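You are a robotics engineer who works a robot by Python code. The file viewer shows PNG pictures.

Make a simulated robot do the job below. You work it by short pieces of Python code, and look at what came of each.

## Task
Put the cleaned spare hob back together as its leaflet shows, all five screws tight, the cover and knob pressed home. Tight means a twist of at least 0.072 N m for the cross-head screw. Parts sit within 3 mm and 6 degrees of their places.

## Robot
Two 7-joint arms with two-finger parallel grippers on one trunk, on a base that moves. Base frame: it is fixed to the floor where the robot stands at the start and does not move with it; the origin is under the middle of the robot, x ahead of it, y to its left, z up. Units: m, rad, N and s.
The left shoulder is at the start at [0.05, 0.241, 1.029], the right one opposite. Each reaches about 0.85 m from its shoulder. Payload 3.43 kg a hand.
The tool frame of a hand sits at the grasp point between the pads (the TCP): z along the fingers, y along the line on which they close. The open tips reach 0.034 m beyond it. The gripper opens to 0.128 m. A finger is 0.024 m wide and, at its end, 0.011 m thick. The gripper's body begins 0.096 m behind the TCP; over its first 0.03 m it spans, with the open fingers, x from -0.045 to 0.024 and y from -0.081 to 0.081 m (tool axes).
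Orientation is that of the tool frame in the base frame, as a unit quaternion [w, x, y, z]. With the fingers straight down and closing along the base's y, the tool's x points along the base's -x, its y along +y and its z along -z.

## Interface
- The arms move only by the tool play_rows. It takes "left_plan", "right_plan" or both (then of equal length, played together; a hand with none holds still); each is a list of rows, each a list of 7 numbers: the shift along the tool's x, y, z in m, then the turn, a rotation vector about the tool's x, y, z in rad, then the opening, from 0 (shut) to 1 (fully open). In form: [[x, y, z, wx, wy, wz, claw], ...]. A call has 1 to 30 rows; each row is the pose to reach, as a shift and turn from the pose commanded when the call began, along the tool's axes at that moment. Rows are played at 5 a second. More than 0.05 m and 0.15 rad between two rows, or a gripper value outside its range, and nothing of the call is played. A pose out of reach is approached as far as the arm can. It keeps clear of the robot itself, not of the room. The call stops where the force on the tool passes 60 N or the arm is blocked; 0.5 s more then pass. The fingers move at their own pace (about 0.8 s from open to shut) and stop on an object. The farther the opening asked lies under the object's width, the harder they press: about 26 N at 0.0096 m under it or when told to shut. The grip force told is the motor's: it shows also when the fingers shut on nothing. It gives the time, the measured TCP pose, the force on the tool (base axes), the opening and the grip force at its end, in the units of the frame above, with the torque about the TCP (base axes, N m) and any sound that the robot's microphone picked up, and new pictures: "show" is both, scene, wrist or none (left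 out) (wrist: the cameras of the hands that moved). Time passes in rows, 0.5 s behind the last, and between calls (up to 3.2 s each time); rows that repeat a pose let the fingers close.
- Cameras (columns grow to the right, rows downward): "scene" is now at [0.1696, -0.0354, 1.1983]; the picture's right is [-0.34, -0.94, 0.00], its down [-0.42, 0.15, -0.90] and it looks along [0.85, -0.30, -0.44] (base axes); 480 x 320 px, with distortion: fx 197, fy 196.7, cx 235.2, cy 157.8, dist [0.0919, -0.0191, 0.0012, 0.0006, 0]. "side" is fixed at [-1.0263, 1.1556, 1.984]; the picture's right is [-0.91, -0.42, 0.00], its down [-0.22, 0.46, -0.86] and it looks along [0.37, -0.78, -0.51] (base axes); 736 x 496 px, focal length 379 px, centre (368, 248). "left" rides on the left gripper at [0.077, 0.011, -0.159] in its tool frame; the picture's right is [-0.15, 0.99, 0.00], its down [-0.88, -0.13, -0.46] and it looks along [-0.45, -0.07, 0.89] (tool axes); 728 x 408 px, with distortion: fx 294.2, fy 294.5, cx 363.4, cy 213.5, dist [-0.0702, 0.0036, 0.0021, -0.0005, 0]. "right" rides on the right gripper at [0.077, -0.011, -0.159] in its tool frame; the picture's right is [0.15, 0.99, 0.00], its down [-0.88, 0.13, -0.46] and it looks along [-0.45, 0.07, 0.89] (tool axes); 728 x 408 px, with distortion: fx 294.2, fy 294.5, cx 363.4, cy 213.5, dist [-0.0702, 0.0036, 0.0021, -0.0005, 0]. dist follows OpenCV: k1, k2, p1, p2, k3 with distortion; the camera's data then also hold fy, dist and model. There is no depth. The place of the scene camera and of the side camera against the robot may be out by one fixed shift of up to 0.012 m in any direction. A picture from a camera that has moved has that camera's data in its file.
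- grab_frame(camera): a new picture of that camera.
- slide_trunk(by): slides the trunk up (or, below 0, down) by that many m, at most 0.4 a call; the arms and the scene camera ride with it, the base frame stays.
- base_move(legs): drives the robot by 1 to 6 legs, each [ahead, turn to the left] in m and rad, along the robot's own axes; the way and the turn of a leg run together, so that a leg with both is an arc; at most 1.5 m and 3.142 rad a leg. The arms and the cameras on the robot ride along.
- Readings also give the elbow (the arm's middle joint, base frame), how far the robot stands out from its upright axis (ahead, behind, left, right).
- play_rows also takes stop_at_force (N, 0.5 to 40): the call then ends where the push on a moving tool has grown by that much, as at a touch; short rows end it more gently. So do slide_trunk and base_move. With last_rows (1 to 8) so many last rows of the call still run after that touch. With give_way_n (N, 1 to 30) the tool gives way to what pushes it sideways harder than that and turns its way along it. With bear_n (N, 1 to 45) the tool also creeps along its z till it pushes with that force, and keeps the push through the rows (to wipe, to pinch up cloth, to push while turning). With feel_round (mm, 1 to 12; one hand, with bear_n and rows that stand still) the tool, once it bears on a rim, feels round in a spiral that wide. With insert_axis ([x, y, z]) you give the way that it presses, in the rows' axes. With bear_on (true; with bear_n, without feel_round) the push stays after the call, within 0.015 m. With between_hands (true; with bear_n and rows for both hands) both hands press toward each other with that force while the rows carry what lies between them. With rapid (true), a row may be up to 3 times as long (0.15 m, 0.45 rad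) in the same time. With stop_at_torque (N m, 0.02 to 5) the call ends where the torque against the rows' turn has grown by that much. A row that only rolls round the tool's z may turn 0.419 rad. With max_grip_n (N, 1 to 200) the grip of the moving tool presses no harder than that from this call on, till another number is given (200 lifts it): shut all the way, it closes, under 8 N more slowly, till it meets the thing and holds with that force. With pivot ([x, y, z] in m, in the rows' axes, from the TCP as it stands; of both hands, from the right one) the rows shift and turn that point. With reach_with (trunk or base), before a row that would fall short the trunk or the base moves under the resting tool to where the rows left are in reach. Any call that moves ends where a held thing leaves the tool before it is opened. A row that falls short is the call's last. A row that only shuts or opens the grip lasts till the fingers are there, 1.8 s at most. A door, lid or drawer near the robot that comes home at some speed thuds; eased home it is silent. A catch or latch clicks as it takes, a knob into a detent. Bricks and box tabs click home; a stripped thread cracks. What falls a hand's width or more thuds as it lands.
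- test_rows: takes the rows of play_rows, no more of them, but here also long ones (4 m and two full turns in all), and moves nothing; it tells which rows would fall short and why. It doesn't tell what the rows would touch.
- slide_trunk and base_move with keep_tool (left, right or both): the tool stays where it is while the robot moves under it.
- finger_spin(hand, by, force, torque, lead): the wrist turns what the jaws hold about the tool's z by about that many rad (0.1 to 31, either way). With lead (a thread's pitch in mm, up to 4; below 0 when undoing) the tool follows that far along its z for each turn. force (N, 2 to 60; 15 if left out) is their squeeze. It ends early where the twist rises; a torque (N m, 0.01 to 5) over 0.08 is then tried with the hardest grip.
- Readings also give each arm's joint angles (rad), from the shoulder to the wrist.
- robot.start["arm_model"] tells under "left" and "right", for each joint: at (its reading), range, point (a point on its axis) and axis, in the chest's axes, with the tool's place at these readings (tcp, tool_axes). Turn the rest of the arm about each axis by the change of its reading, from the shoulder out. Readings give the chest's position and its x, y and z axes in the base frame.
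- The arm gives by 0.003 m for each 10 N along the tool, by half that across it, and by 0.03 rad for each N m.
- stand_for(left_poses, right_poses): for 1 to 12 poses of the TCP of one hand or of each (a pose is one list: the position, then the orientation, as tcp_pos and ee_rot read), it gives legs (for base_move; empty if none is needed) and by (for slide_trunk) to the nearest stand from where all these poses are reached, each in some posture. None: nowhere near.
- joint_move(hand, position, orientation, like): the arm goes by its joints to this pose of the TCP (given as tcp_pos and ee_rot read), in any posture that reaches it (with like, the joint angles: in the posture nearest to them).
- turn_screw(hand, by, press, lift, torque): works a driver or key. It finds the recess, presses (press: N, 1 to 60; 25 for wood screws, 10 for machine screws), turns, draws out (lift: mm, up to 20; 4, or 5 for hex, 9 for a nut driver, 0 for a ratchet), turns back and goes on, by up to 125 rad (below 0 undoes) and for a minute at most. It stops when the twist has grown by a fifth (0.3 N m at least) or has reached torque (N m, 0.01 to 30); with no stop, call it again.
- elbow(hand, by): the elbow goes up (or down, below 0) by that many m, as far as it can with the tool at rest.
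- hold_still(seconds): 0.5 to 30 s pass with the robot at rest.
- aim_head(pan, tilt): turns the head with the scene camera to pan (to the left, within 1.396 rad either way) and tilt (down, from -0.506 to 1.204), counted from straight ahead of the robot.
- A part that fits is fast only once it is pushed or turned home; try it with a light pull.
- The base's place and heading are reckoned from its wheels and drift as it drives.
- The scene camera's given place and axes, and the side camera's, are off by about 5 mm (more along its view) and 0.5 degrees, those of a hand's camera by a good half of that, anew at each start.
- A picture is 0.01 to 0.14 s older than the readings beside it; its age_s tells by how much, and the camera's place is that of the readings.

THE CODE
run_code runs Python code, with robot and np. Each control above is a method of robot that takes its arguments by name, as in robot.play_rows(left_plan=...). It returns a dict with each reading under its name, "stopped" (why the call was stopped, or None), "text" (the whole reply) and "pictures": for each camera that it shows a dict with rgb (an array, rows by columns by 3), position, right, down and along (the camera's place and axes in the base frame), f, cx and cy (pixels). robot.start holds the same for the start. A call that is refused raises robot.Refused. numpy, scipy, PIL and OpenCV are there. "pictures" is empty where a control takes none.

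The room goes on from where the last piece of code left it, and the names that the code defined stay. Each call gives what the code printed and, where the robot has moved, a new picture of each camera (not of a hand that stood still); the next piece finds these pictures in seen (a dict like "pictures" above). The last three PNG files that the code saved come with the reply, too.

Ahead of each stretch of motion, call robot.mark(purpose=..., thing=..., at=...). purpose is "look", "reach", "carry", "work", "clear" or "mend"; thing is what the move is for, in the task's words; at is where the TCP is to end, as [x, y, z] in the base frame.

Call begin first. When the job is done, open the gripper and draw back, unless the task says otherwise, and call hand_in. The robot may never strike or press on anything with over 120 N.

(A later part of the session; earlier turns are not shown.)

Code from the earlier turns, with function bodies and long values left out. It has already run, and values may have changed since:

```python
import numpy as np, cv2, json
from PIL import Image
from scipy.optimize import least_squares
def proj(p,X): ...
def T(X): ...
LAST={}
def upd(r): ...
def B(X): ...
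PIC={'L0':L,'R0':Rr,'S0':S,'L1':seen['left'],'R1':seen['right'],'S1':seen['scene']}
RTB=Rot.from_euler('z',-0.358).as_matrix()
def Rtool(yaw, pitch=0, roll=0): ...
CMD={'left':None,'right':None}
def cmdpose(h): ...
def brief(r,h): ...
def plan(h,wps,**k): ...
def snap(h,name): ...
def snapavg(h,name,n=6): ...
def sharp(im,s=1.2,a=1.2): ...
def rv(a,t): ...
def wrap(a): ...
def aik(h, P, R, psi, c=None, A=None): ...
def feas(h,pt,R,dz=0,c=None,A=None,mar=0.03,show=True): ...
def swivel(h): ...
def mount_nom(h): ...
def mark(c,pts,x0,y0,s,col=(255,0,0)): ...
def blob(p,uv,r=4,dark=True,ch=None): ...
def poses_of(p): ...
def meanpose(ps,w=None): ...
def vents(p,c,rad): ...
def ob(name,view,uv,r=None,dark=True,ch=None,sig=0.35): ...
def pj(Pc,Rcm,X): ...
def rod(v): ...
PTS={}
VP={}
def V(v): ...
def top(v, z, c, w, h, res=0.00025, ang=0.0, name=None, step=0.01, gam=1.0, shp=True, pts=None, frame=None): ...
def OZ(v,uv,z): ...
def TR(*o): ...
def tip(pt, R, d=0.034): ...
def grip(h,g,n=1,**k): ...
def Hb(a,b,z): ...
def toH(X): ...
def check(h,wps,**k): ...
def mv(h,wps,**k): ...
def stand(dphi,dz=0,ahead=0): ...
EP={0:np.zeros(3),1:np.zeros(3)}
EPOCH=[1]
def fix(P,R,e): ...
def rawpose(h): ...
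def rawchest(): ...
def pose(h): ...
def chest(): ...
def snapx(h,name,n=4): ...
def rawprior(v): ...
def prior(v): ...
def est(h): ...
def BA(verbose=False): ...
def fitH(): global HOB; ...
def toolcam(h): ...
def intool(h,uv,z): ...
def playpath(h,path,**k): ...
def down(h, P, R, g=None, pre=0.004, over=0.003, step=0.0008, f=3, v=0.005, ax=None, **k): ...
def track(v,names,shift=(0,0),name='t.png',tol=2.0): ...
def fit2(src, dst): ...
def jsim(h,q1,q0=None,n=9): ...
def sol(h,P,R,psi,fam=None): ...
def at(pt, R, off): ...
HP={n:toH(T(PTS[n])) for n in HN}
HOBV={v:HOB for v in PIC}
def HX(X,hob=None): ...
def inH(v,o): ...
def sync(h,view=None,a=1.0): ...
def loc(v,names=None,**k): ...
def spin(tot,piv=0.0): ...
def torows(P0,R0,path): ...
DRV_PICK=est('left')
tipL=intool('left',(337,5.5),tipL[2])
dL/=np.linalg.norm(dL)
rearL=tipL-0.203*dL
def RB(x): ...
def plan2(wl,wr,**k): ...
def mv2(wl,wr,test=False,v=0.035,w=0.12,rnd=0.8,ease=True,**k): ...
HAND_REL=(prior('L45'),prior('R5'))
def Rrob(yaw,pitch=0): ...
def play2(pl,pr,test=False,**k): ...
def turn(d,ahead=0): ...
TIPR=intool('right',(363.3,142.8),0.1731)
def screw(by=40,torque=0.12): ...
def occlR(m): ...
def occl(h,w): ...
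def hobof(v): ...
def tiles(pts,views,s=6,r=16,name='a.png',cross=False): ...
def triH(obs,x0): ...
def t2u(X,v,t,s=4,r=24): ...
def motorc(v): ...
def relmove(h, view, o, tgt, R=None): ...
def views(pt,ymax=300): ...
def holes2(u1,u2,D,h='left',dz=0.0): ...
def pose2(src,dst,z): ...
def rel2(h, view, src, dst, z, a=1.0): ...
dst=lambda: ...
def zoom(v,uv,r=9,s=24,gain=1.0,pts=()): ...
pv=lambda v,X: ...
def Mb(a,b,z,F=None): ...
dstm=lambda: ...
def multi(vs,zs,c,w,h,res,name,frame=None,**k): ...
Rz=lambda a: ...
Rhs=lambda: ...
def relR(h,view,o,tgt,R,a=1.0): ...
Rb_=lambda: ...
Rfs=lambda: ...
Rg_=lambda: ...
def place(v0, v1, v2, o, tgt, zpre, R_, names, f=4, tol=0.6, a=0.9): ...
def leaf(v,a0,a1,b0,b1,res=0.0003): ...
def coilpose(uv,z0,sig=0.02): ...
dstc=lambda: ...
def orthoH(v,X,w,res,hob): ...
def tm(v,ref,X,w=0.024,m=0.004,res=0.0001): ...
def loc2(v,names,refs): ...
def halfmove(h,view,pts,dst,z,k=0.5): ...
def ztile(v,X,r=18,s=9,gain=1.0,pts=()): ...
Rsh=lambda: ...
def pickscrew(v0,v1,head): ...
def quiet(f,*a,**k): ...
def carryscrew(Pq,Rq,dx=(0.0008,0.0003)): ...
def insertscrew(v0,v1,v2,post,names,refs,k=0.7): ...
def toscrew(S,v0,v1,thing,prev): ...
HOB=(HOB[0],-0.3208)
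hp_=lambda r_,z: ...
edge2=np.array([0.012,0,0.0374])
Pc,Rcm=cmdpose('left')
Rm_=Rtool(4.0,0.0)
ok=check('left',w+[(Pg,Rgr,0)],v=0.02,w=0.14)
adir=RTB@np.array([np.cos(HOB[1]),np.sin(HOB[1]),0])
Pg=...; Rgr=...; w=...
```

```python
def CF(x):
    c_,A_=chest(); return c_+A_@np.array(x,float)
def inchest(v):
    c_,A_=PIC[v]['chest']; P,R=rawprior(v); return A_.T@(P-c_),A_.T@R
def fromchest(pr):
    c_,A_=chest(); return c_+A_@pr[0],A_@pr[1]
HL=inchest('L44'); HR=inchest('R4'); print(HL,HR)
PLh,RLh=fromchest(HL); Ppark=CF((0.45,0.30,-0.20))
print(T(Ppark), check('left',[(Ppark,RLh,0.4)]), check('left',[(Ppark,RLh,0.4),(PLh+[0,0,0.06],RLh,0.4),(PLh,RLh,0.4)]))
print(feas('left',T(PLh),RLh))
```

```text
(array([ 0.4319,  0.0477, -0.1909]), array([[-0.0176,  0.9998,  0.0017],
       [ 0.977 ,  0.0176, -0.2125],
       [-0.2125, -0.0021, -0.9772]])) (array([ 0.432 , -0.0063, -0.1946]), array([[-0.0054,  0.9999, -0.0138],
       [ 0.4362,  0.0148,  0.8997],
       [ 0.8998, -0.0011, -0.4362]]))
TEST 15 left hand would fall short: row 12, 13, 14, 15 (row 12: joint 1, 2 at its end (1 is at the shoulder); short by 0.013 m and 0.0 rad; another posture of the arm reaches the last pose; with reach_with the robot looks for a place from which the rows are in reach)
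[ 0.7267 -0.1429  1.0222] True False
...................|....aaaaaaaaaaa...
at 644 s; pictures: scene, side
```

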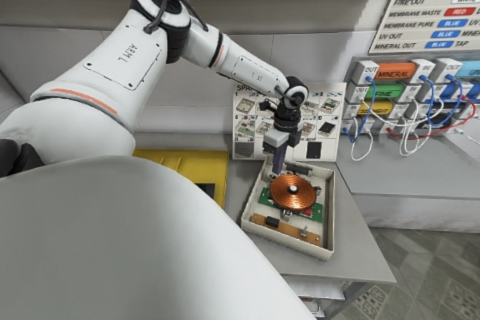

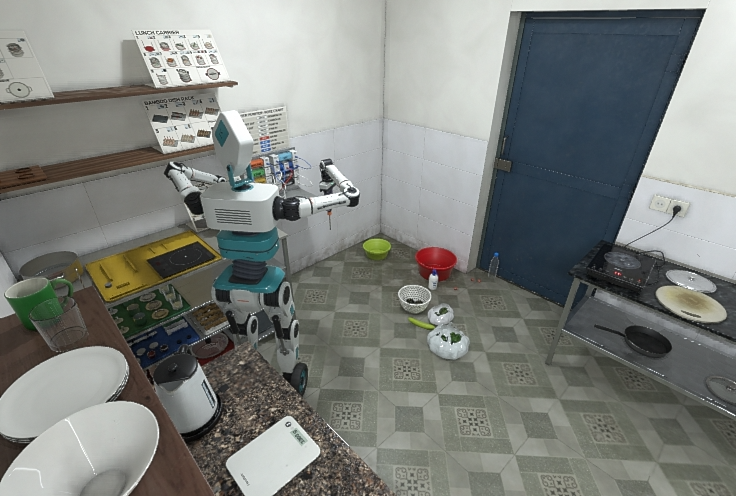

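```python
PRh,RRh=fromchest(HR); c_,A_=chest()
for dx in (0,-0.05,0.05):
  for dy in (0.05,0.10,0.15):
    for dz in (0,0.05):
      d=A_@np.array([dx,dy,dz])
      print(dx,dy,dz,quiet(check,'left',[(Ppark,RLh,0.4),(PLh+d+[0,0,0.06],RLh,0.4),(PLh+d,RLh,0.4)]),feas('right',T(PRh+d),RRh))
```

```text
0 0.05 0 True ................aaa|aaaaaaaaaaaaa.....
0 0.05 0.05 True .................aa|aaaaaaaaaaaaa.....
0 0.1 0 True .................aa|aaaaaaaaaaaaaa....
0 0.1 0.05 True .................aa|aaaaaaaaaaaaaa....
0 0.15 0 True .................aa|aaaaaaaaaaaaaa....
0 0.15 0.05 True .................aa|aaaaaaaaaaaaaaa...
-0.05 0.05 0 True .................aa|aaaaaaaaaaaaa.....
-0.05 0.05 0.05 True .................aa|aaaaaaaaaaaBa.....
-0.05 0.1 0 True .................aa|aaaaaaaaaaaaaa....
-0.05 0.1 0.05 True .................aa|aaaaaaaaaaaaaa....
-0.05 0.15 0 True .................aa|aaaaaaaaaaaaaa....
-0.05 0.15 0.05 True .................aa|aaaaaaaaaaaaaaa...
0.05 0.05 0 False ................aaa|aaaaaaaaaaaaaa....
0.05 0.05 0.05 False .................aa|aaaaaaaaaaaaaa....
0.05 0.1 0 True .................aa|aaaaaaaaaaaaaa....
0.05 0.1 0.05 True .................aa|aaaaaaaaaaaaaa....
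0.05 0.15 0 True .................aa|aaaaaaaaaaaaaa....
0.05 0.15 0.05 True .................aa|aaaaaaaaaaaaaaa...
at 644 s; pictures: scene, side
```

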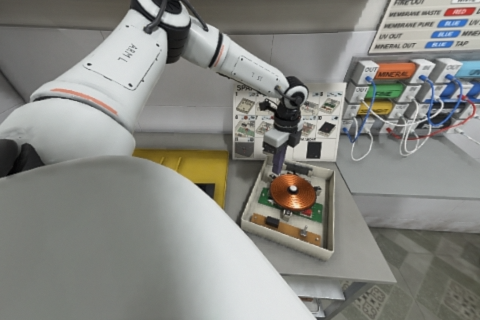

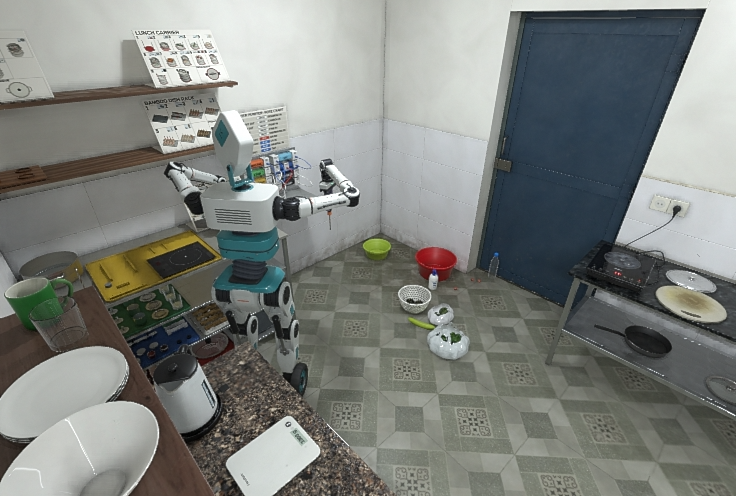

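```python
tiles({'ks':(-0.136,-0.045,0.876)},['L59','L80','L85','L86','L108','L110'],s=8,r=16,cross=True,name='a.png')
Pr,Rr0=est('right'); print('driver tip',T(Pr+Rr0@TIPR))
robot.mark(purpose='clear',thing='hob',at=Ppark.tolist())
r=mv('left',[(Ppark,RLh,0.4)])
```

```text
driver tip [ 0.252  -0.5415  0.8967]
left T [ 0.7251 -0.1429  1.0205] z [-0.166 -0.133 -0.977] xang -2.443 F [ 0.4562 -0.3632 -0.1   ] M [0.0, 0.01, -0.01] w 0.0513 gf 0.2 q [-0.826, 2.176, 0.672, 1.775, -1.018, 1.155, 2.087]
  stopped: None | left joints allow a turn about the tool's z of: [5.061, -1.222]
  err mm [-1.6  0.  -1.7] rot [ 0.0018  0.0019 -0.0009]
at 646 s; pictures: scene, left, side, a.png
```

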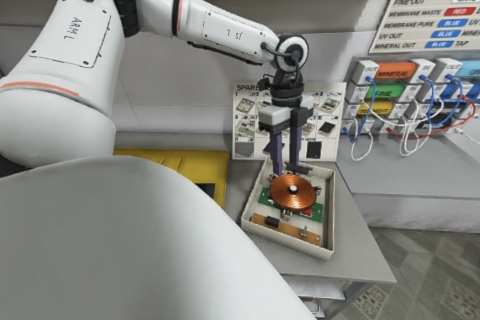

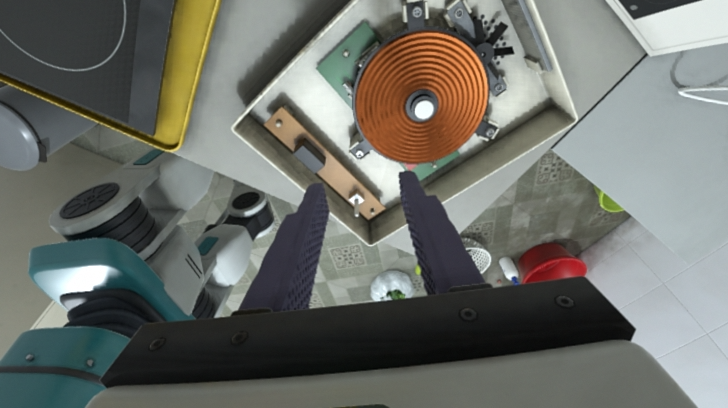

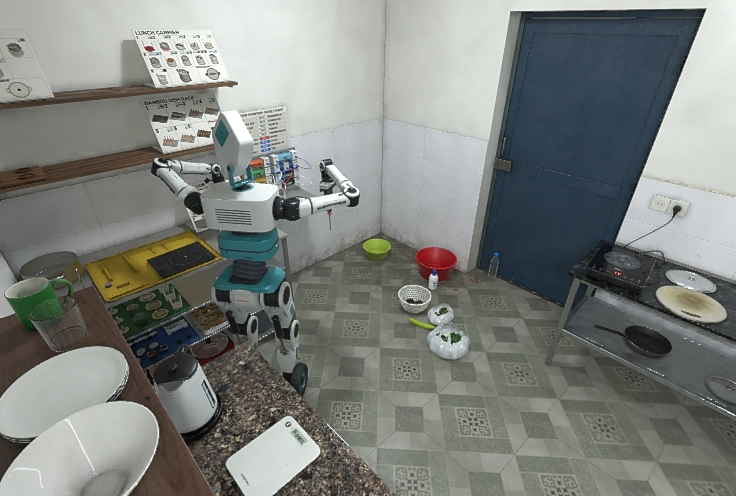

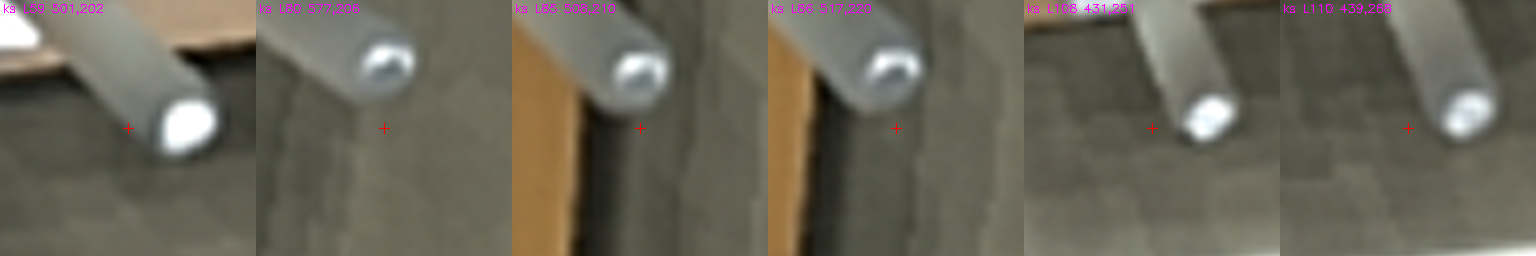

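```python
ks=(-0.136,-0.045,0.876); tt=dict(L59=(187,125),L80=(387-256,63),L85=(642-512,71),L86=(895-768,68),L108=(1210-1024,117),L110=(1470-1280,114))
X,e=triH([(v,t2u(ks,v,t,8,16)) for v,t in tt.items()],ks); print(X,e.tolist()); HP['ks']=X
snapx('left','L119')
robot.mark(purpose='carry',thing='screwdriver',at=B((0.73,-0.19,1.07)).tolist())
r=turn(1.10); snapx('right','R12'); snapx('left','L120'); HOBV['R12']=HOB
tiles({n:HP[n]+[0,0,dz] for n,dz in (('postR',0.008),('postL',0.008),('postF',0.008),('sen',0),('eR',0),('eL',0))},['R12'],s=6,r=22,cross=True,name='a.png')
im=np.array(Image.open('a.png')); Image.fromarray(np.hstack(np.split(im,6,0))).save('a.png')
```

```text
[-0.1358 -0.0498  0.8757] [[0.6, -1.3], [0.5, 0.6], [-0.2, -0.4], [0.3, -0.5], [-0.7, 0.0], [-0.7, 0.3]]
left T [0.5973 0.3974 1.0221] z [ 0.036 -0.209 -0.977] xang -1.367 F [-0.1287  0.0586  0.4   ] M [0.0, -0.01, -0.01] w 0.0513 gf 0.0 q [-0.826, 2.178, 0.672, 1.772, -1.016, 1.157, 2.084]
right T [ 0.7255 -0.2075  1.069 ] z [-0.002 -0.006 -1.   ] xang 1.565 F [ 0.3632  0.4562 -0.2   ] M [-0.01, 0.01, -0.03] w 0.0327 gf 25.3 q [1.541, 1.0, -1.26, 1.717, -1.548, 1.861, 2.482]
base [0.2069 0.0154 0.    ] 0.19399999999999998
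at 649 s; pictures: scene, right, left, side, a.png
```

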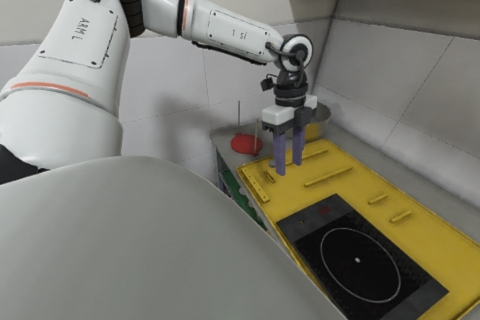

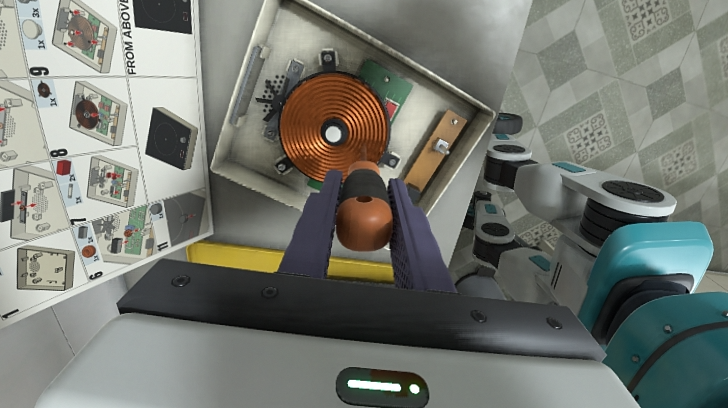

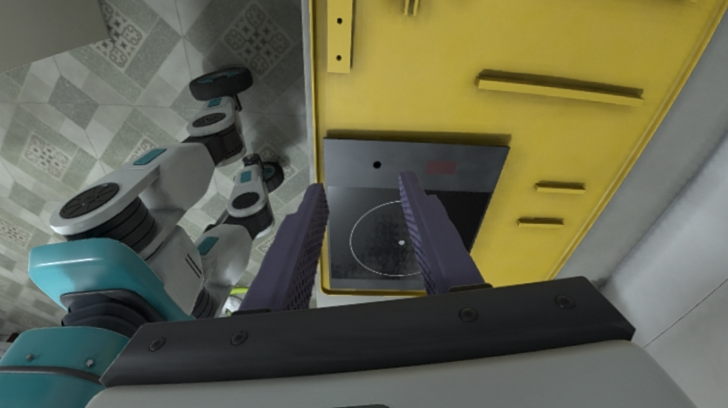

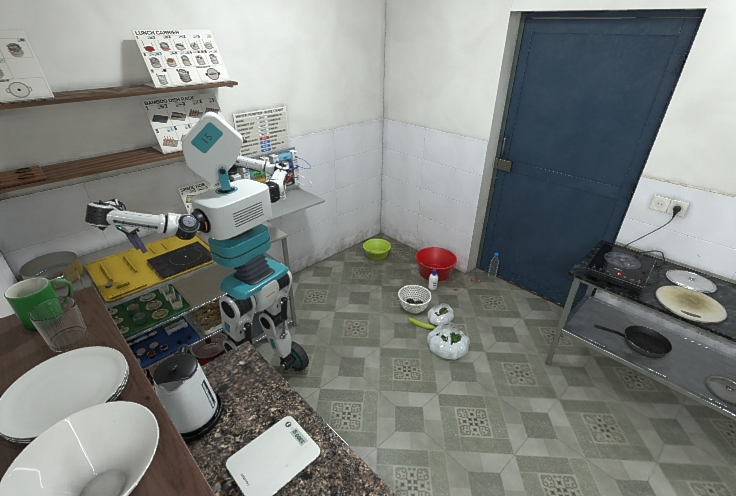

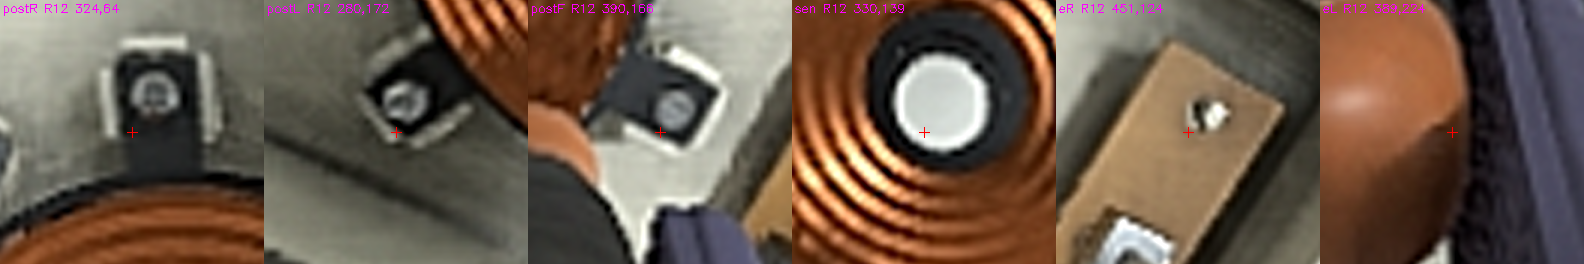

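```python
def regEP(obs):
    e=EPOCH[0]; E0=EP[e].copy()
    def f(x):
        EP[e]=E0+x*1e-3; return np.concatenate([proj(V(v),X)[0]-np.array(uv) for v,X,uv in obs])
    for v in {o[0] for o in obs}: VP.pop(v,None)
    s=least_squares(lambda x:np.r_[f(x)/0.6,x/[10,10,30]],np.zeros(3),loss='soft_l1',diff_step=None); r_=f(s.x); print('EP',EP[e],r_.reshape(-1,2).round(1).tolist())
for n,p_ in (('hR','postR'),('hL','postL'),('hF','postF')): HP[n]=np.array([*HP[p_][:2],0.8435])
obs=[('R12',HX(HP[n])[0],t2u(HP[m]+[0,0,dz],'R12',t,6,22)) for n,m,dz,t in (('hR','postR',0.008,(154,96)),('hL','postL',0.008,(140,104)),('hF','postF',0.008,(147,106)),('sen','sen',0,(149,102)),('eR','eR',0,(151,115)))]
ud=blob(PIC['L120'],(402,242),3.5,False); print(ud)
obs.append(('L120',PTS['dot'],ud)); regEP(obs)
Pr,Rr0=prior('R12'); print('tip',toH(T(Pr+Rr0@TIPR))*1000)
Image.fromarray(zoom('R12',proj(V('R12'),Pr+Rr0@TIPR)[0],r=20,s=14,gain=1.3)).save('a.png')
for n in ('hF','hL','hR'):
    for yaw in (1.565,):
        Rt_=Rtool(yaw); print(n,feas('right',T(at(Hb(*HP[n])+[0,0,0.006],Rt_,TIPR)),Rt_))
```

```text
(401.25, 242.12)
EP [0.0007 0.0021 0.0061] [[-0.1, 0.2], [0.4, -0.4], [0.0, 0.3], [-0.2, 0.0], [0.1, -0.7], [0.1, -0.5]]
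tip [-35.3867 -15.8271 896.7833]
hF ...................|......aaaaBBbb....
hL ....aa.............|.....aaaaaaaa.....
hR ...aaaaaaaaaa......|.....aaaaaBBbb....
at 649 s; pictures: a.png
```

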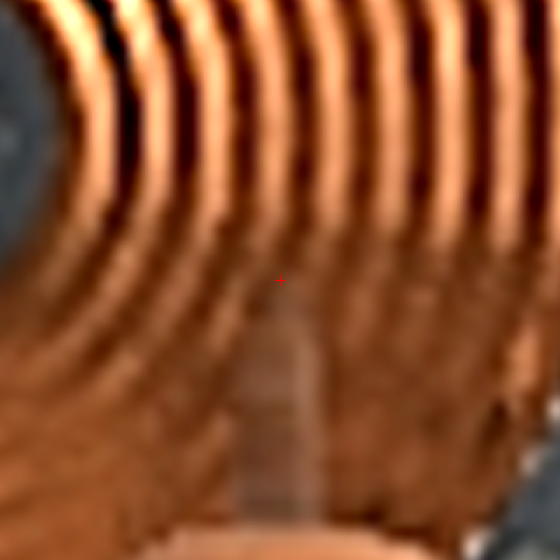

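```python
def overscrew(n,v0,v1,yaw=1.565,first=False):
    Rt_=Rtool(yaw); Pt_=at(Hb(*HP[n])+[0,0,0.006],Rt_,TIPR)
    robot.mark(purpose='reach',thing='coil screw',at=Pt_.tolist())
    sync('right',v0); P0,R0=cmdpose('right'); t0=P0+R0@TIPR
    w=([] if first else [(P0+[0,0,0.875-t0[2]],R0,0)])+[(Pt_+[0,0,0.026],Rt_,0),(Pt_,Rt_,0)]
    r=mv('right',w,v=0.025,w=0.14); aim(n,v1)
def aim(n,v1):
    snapx('right',v1); HOBV[v1]=HOB; P,R=prior(v1); print('tip',inH(v1,TIPR),RTB.T@R[:,2])
    a1=top(v1,0.8435,HP[n],0.04,0.04,0.00008,frame=HOB,pts=[HP[n]],gam=0.8)
    a2=top(v1,T(P+R@TIPR)[2],HP[n],0.04,0.04,0.00008,frame=HOB,pts=[inH(v1,TIPR)/1000],gam=0.8)
    Image.fromarray(np.hstack([a1,a2])).save('a.png')
overscrew('hF','R12','R13',first=True)
```

```text
right T [ 0.6815 -0.1717  1.0223] z [-0.002  0.001 -1.   ] xang 1.568 F [-0.2102  0.562  -1.7   ] M [0.01, -0.02, 0.0] w 0.0327 gf 25.3 q [1.436, 1.035, -1.283, 1.939, -1.573, 1.754, 2.665]
  stopped: None | right joints allow a turn about the tool's z of: [0.349, -5.585]
  err mm [-1.7 -0.8 -0.3] rot [0.0011 0.0016 0.0029]
tip [-88.8968  -0.4134 849.1357] [-0.0005  0.0016 -1.    ]
at 651 s; pictures: scene, right, side, a.png
```

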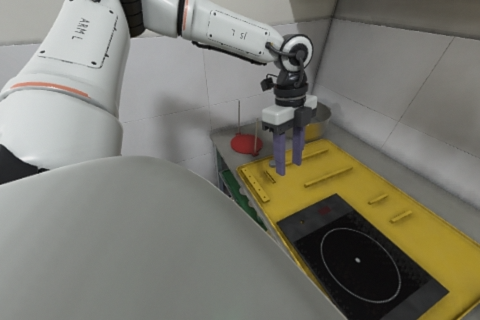

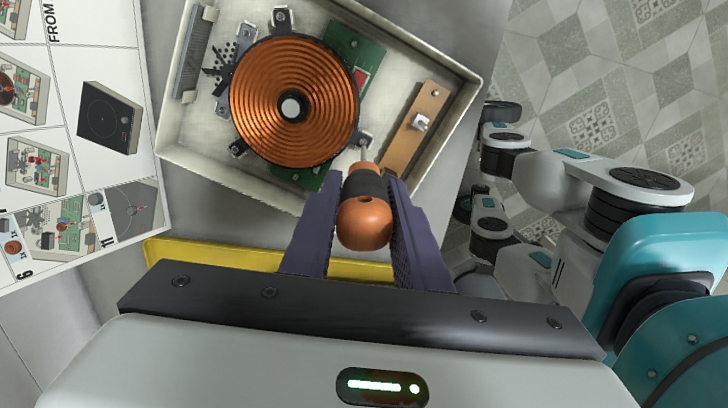

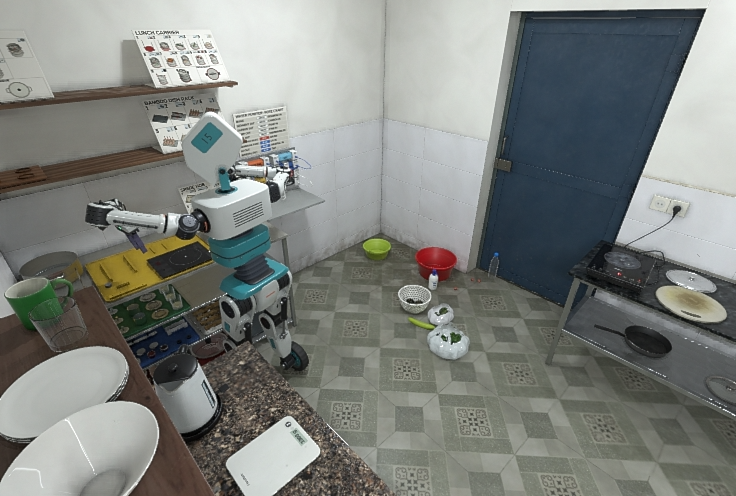

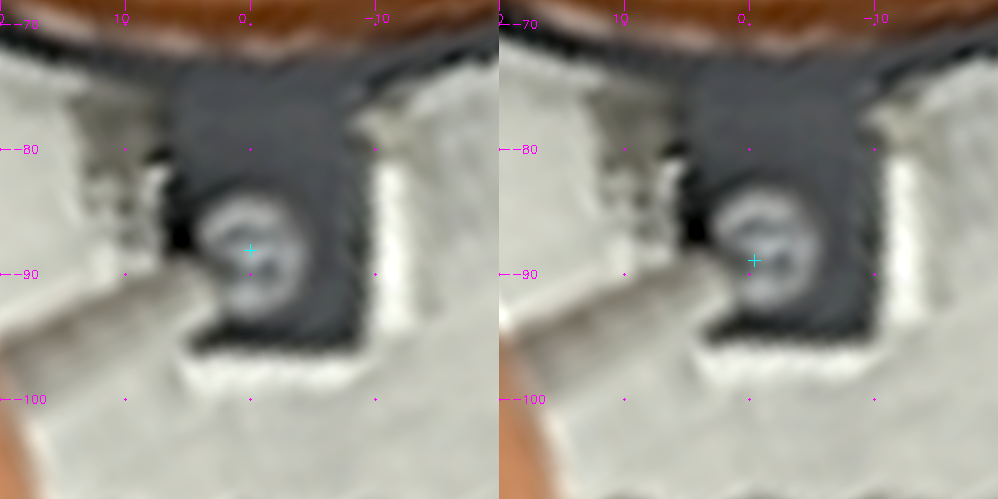

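```python
robot.mark(purpose='work',thing='front coil screw',at=pose('right')[0].tolist())
r=screw(); aim('hF','R14')
```

```text
right T [ 0.6812 -0.1735  1.0228] z [ 0.003 -0.008 -1.   ] xang 1.999 F [ 0.0115 -0.316  -0.8   ] M [-0.01, -0.01, 0.01] w 0.0327 gf 24.6 q [1.258, 0.995, -1.054, 1.944, -1.648, 1.869, 2.236]
  stopped: None | turned: 14.102
  dt 60.1 tip [-88.2094  -3.5183 849.5459]
tip [-88.2094  -3.5183 849.5459] [ 0.0043 -0.0073 -1.    ]
at 711 s; pictures: scene, right, side, a.png
```

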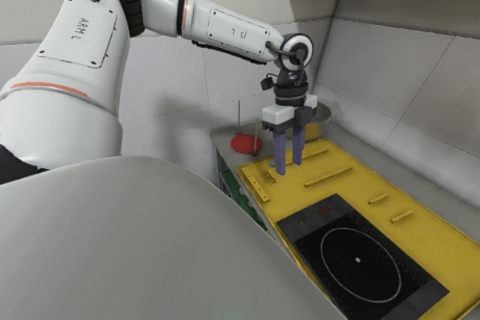

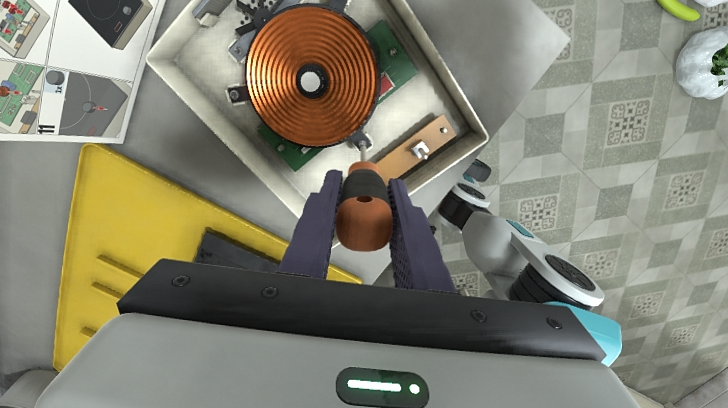

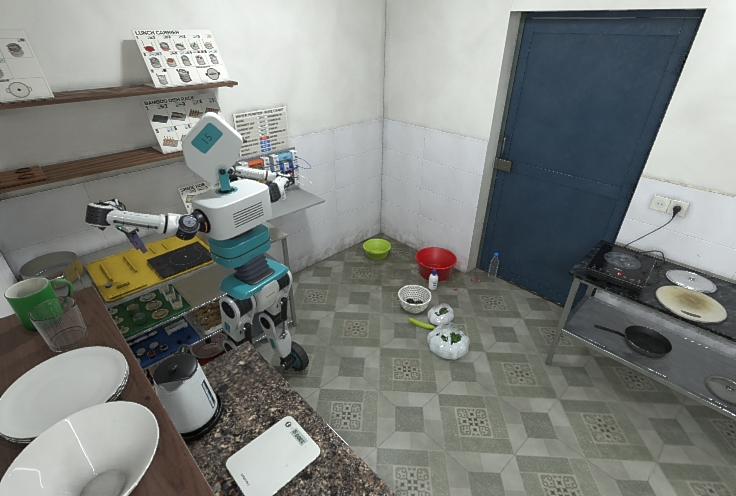

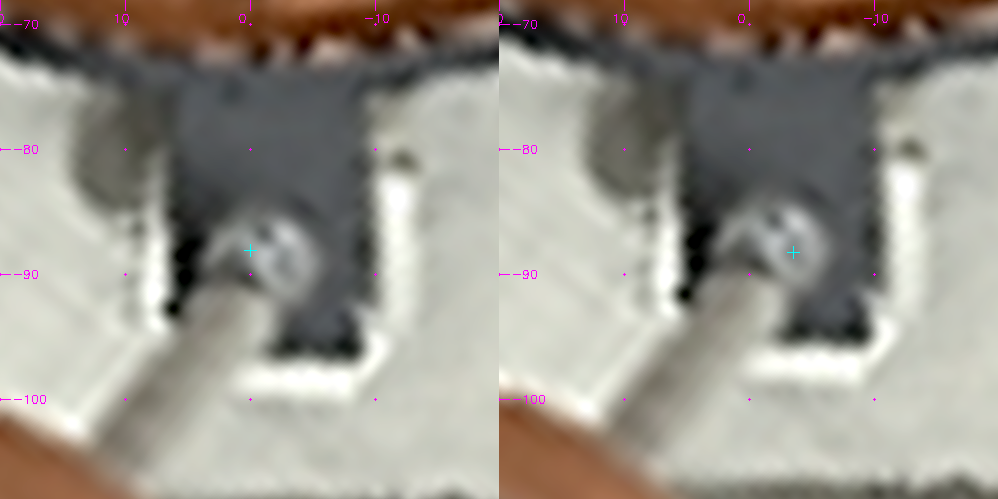

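```python
def reaim(v,head,k=0.7,z=None):
    x=inH(v,TIPR)/1000; e=np.r_[k*(np.array(head)-x[:2]),0]; d=B(Hb(*e))-B(Hb(0,0,0))
    if z: d[2]=z-x[2]
    Pc,Rcm=cmdpose('right'); return playpath('right',[(Pc+d*0.5,Rcm,0),(Pc+d,Rcm,0)])
reaim('R14',(-0.0888,-0.001),z=0.848)
r=screw(); aim('hF','R15')
```

```text
right T [ 0.6837 -0.172   1.0195] z [ 0.003 -0.008 -1.   ] xang 1.999 F [ 0.0007  0.8544 -1.5   ] M [0.01, -0.03, 0.0] w 0.0327 gf 24.8 q [1.297, 1.004, -1.117, 1.943, -1.637, 1.833, 2.238]
  stopped: None | right joints allow a turn about the tool's z of: [0.698, -5.236]
right T [ 0.6837 -0.1718  1.017 ] z [ 0.007 -0.    -1.   ] xang -2.411 F [-0.4333 -0.2689 -1.4   ] M [0.02, 0.02, -0.03] w 0.0323 gf 25.0 q [1.232, 1.005, -1.073, 1.948, -1.67, 1.824, 0.351]
  stopped: the twist has grown | turned: 10.315 / stopped: the twist has grown
  dt 50.9 tip [-87.3296  -0.8059 843.1923]
tip [-87.3296  -0.8059 843.1923] [ 0.0068  0.0008 -1.    ]
at 763 s; pictures: scene, right, side, a.png
```

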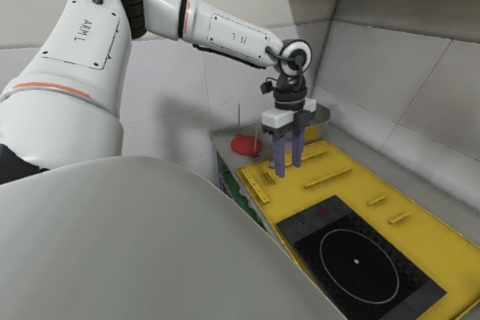

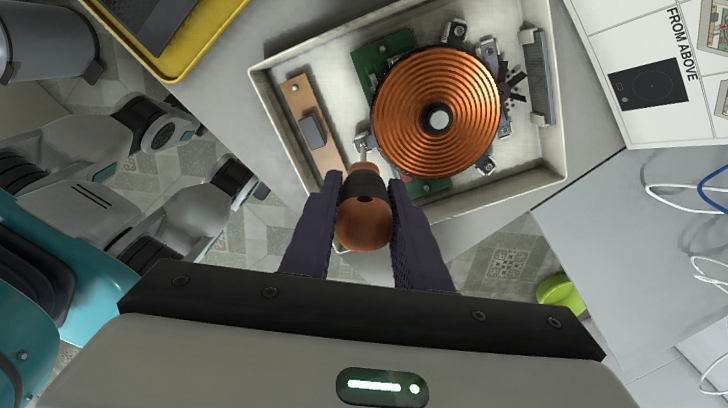

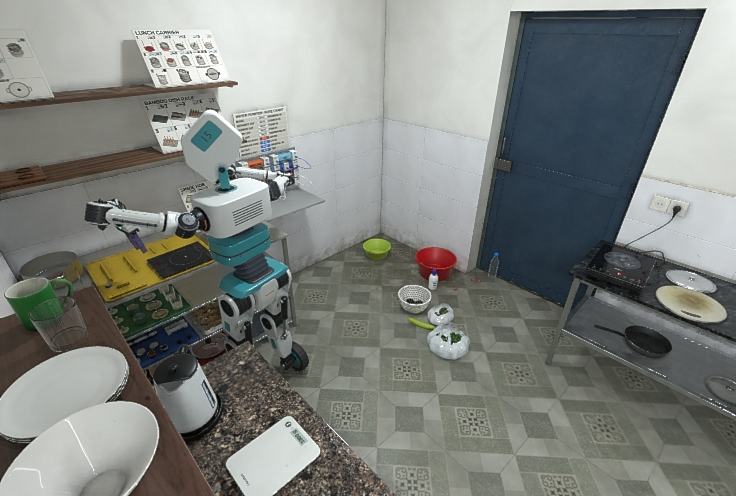

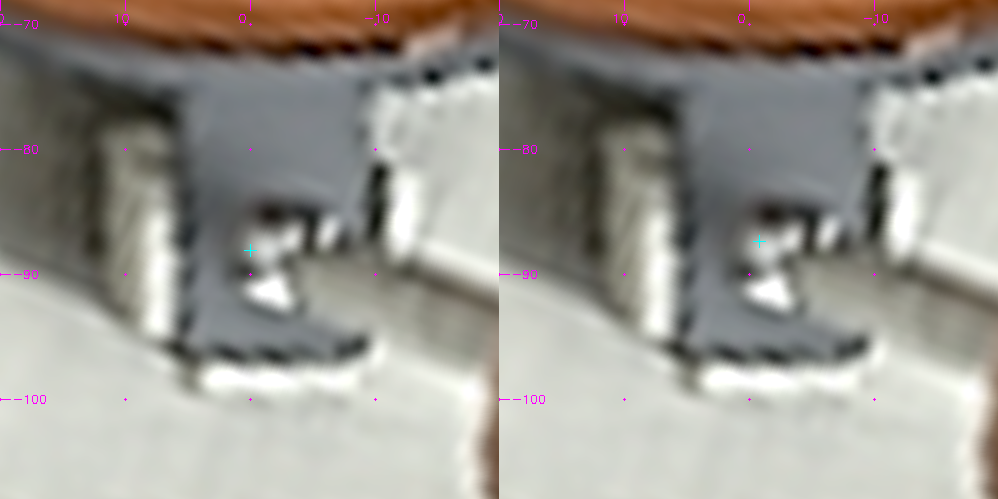

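```python
overscrew('hL','R15','R16',yaw=3.87)
```

```text
right T [ 0.8343 -0.1405  1.0215] z [ 0.001 -0.002 -1.   ] xang -2.411 F [-0.0344  0.9481 -0.6   ] M [0.03, 0.0, 0.0] w 0.0323 gf 25.4 q [1.45, 0.627, -1.255, 1.171, -1.759, 1.752, -0.023]
  stopped: None | right joints allow a turn about the tool's z of: [2.967, -2.967]
  err mm [ 1.6  0.1 -1.1] rot [-0.0017 -0.001   0.0019]
tip [ 45.2239  76.6026 848.6478] [ 0.0015  0.0004 -1.    ]
at 765 s; pictures: scene, right, side, a.png
```

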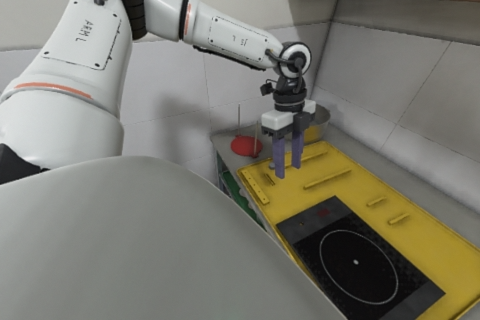

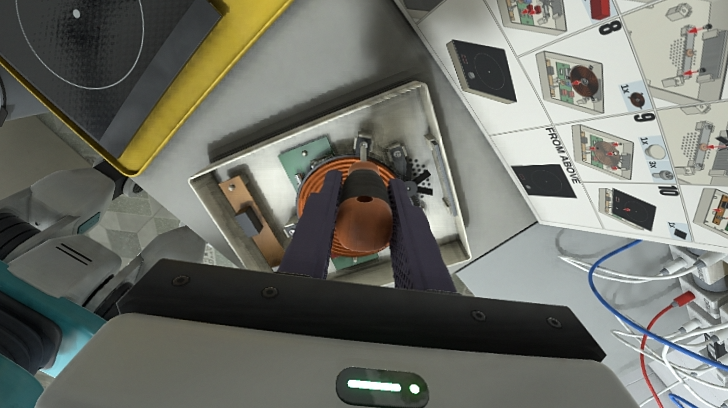

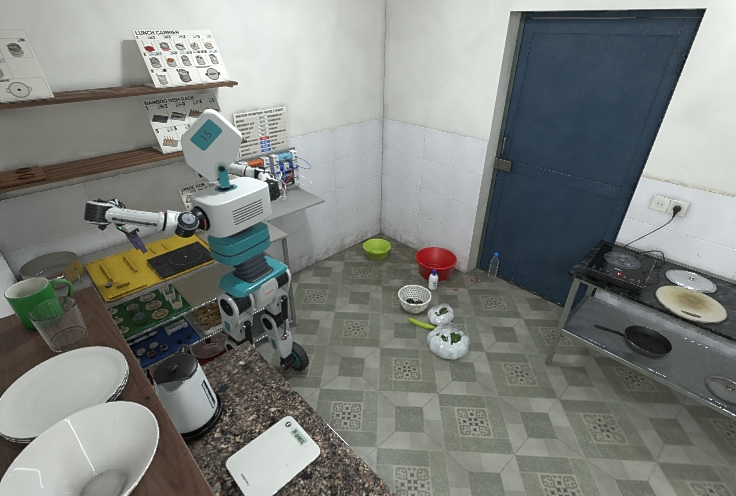

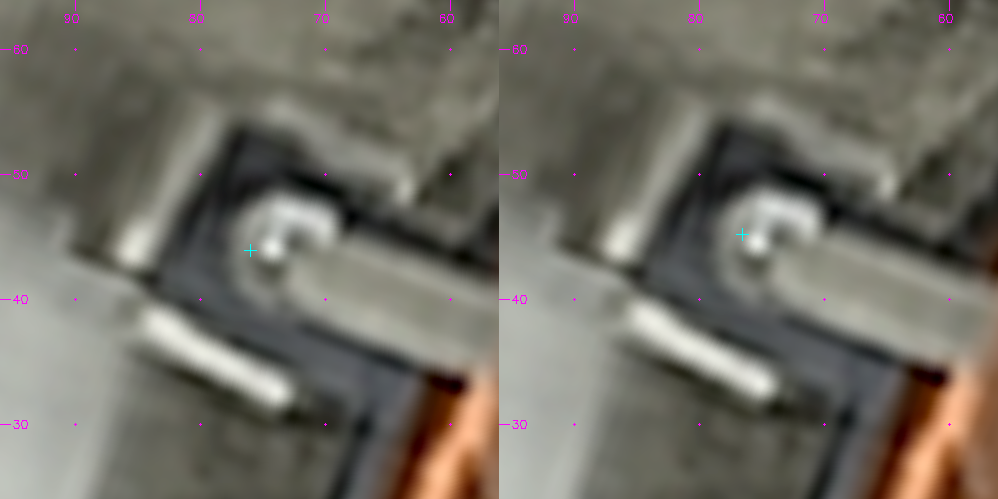

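```python
ut=proj(toolcam('right'),TIPR)[0]; print(ut)
ax_=[proj(toolcam('right'),TIPR-[0,0,d])[0] for d in (0.02,0.04,0.06)]
Image.fromarray(np.hstack([zoom(v,ut+[0,3],r=14,s=11,gain=1.3,pts=[ut]+ax_) for v in ('R7','R13','R14','R15','R16')])).save('a.png')
```

```text
[363.2882 142.8341]
at 765 s; pictures: a.png
```

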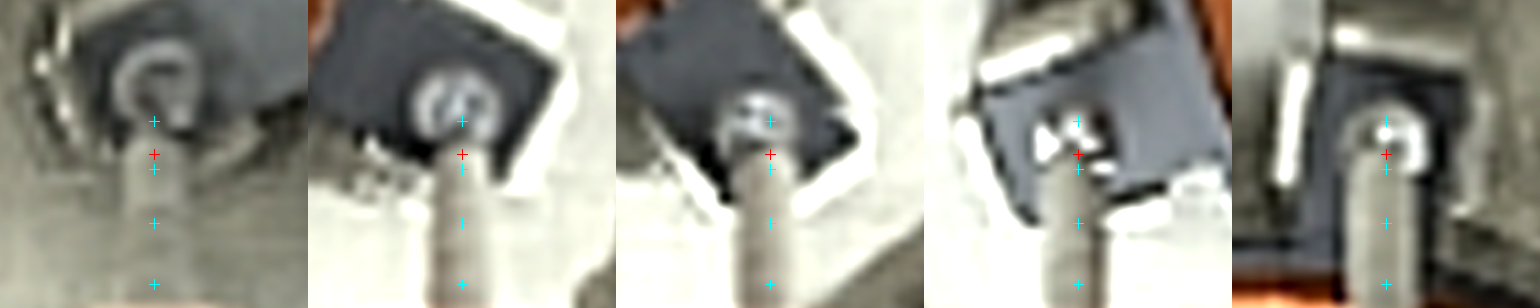

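```python
Image.fromarray(np.hstack([crop_ for crop_ in [cv2.resize(sharp(PIC[v]['rgb'])[130:260,325:403],None,fx=6.5,fy=6.5,interpolation=cv2.INTER_CUBIC) for v in ('R13','R14','R16')]])).save('a.png')
tc=toolcam('right')
for p_ in ([0,0,0.1731],[0,0,0.06],[0,0,-0.02]):
    p_=np.array(p_); u0=proj(tc,p_)[0]; print(p_,u0.round(1),'dx1mm',(proj(tc,p_+[0.001,0,0])[0]-u0).round(2),'dz1mm',(proj(tc,p_+[0,0,0.001])[0]-u0).round(2))
```

```text
[0.     0.     0.1731] [363.4 142.9] dx1mm [ 0.13 -0.86] dz1mm [-0.   -0.21]
[0.   0.   0.06] [363.6 176.7] dx1mm [ 0.19 -1.17] dz1mm [-0.   -0.43]
[ 0.    0.   -0.02] [363.7 226.1] dx1mm [ 0.28 -1.56] dz1mm [-0.   -0.88]
at 765 s; pictures: a.png
```

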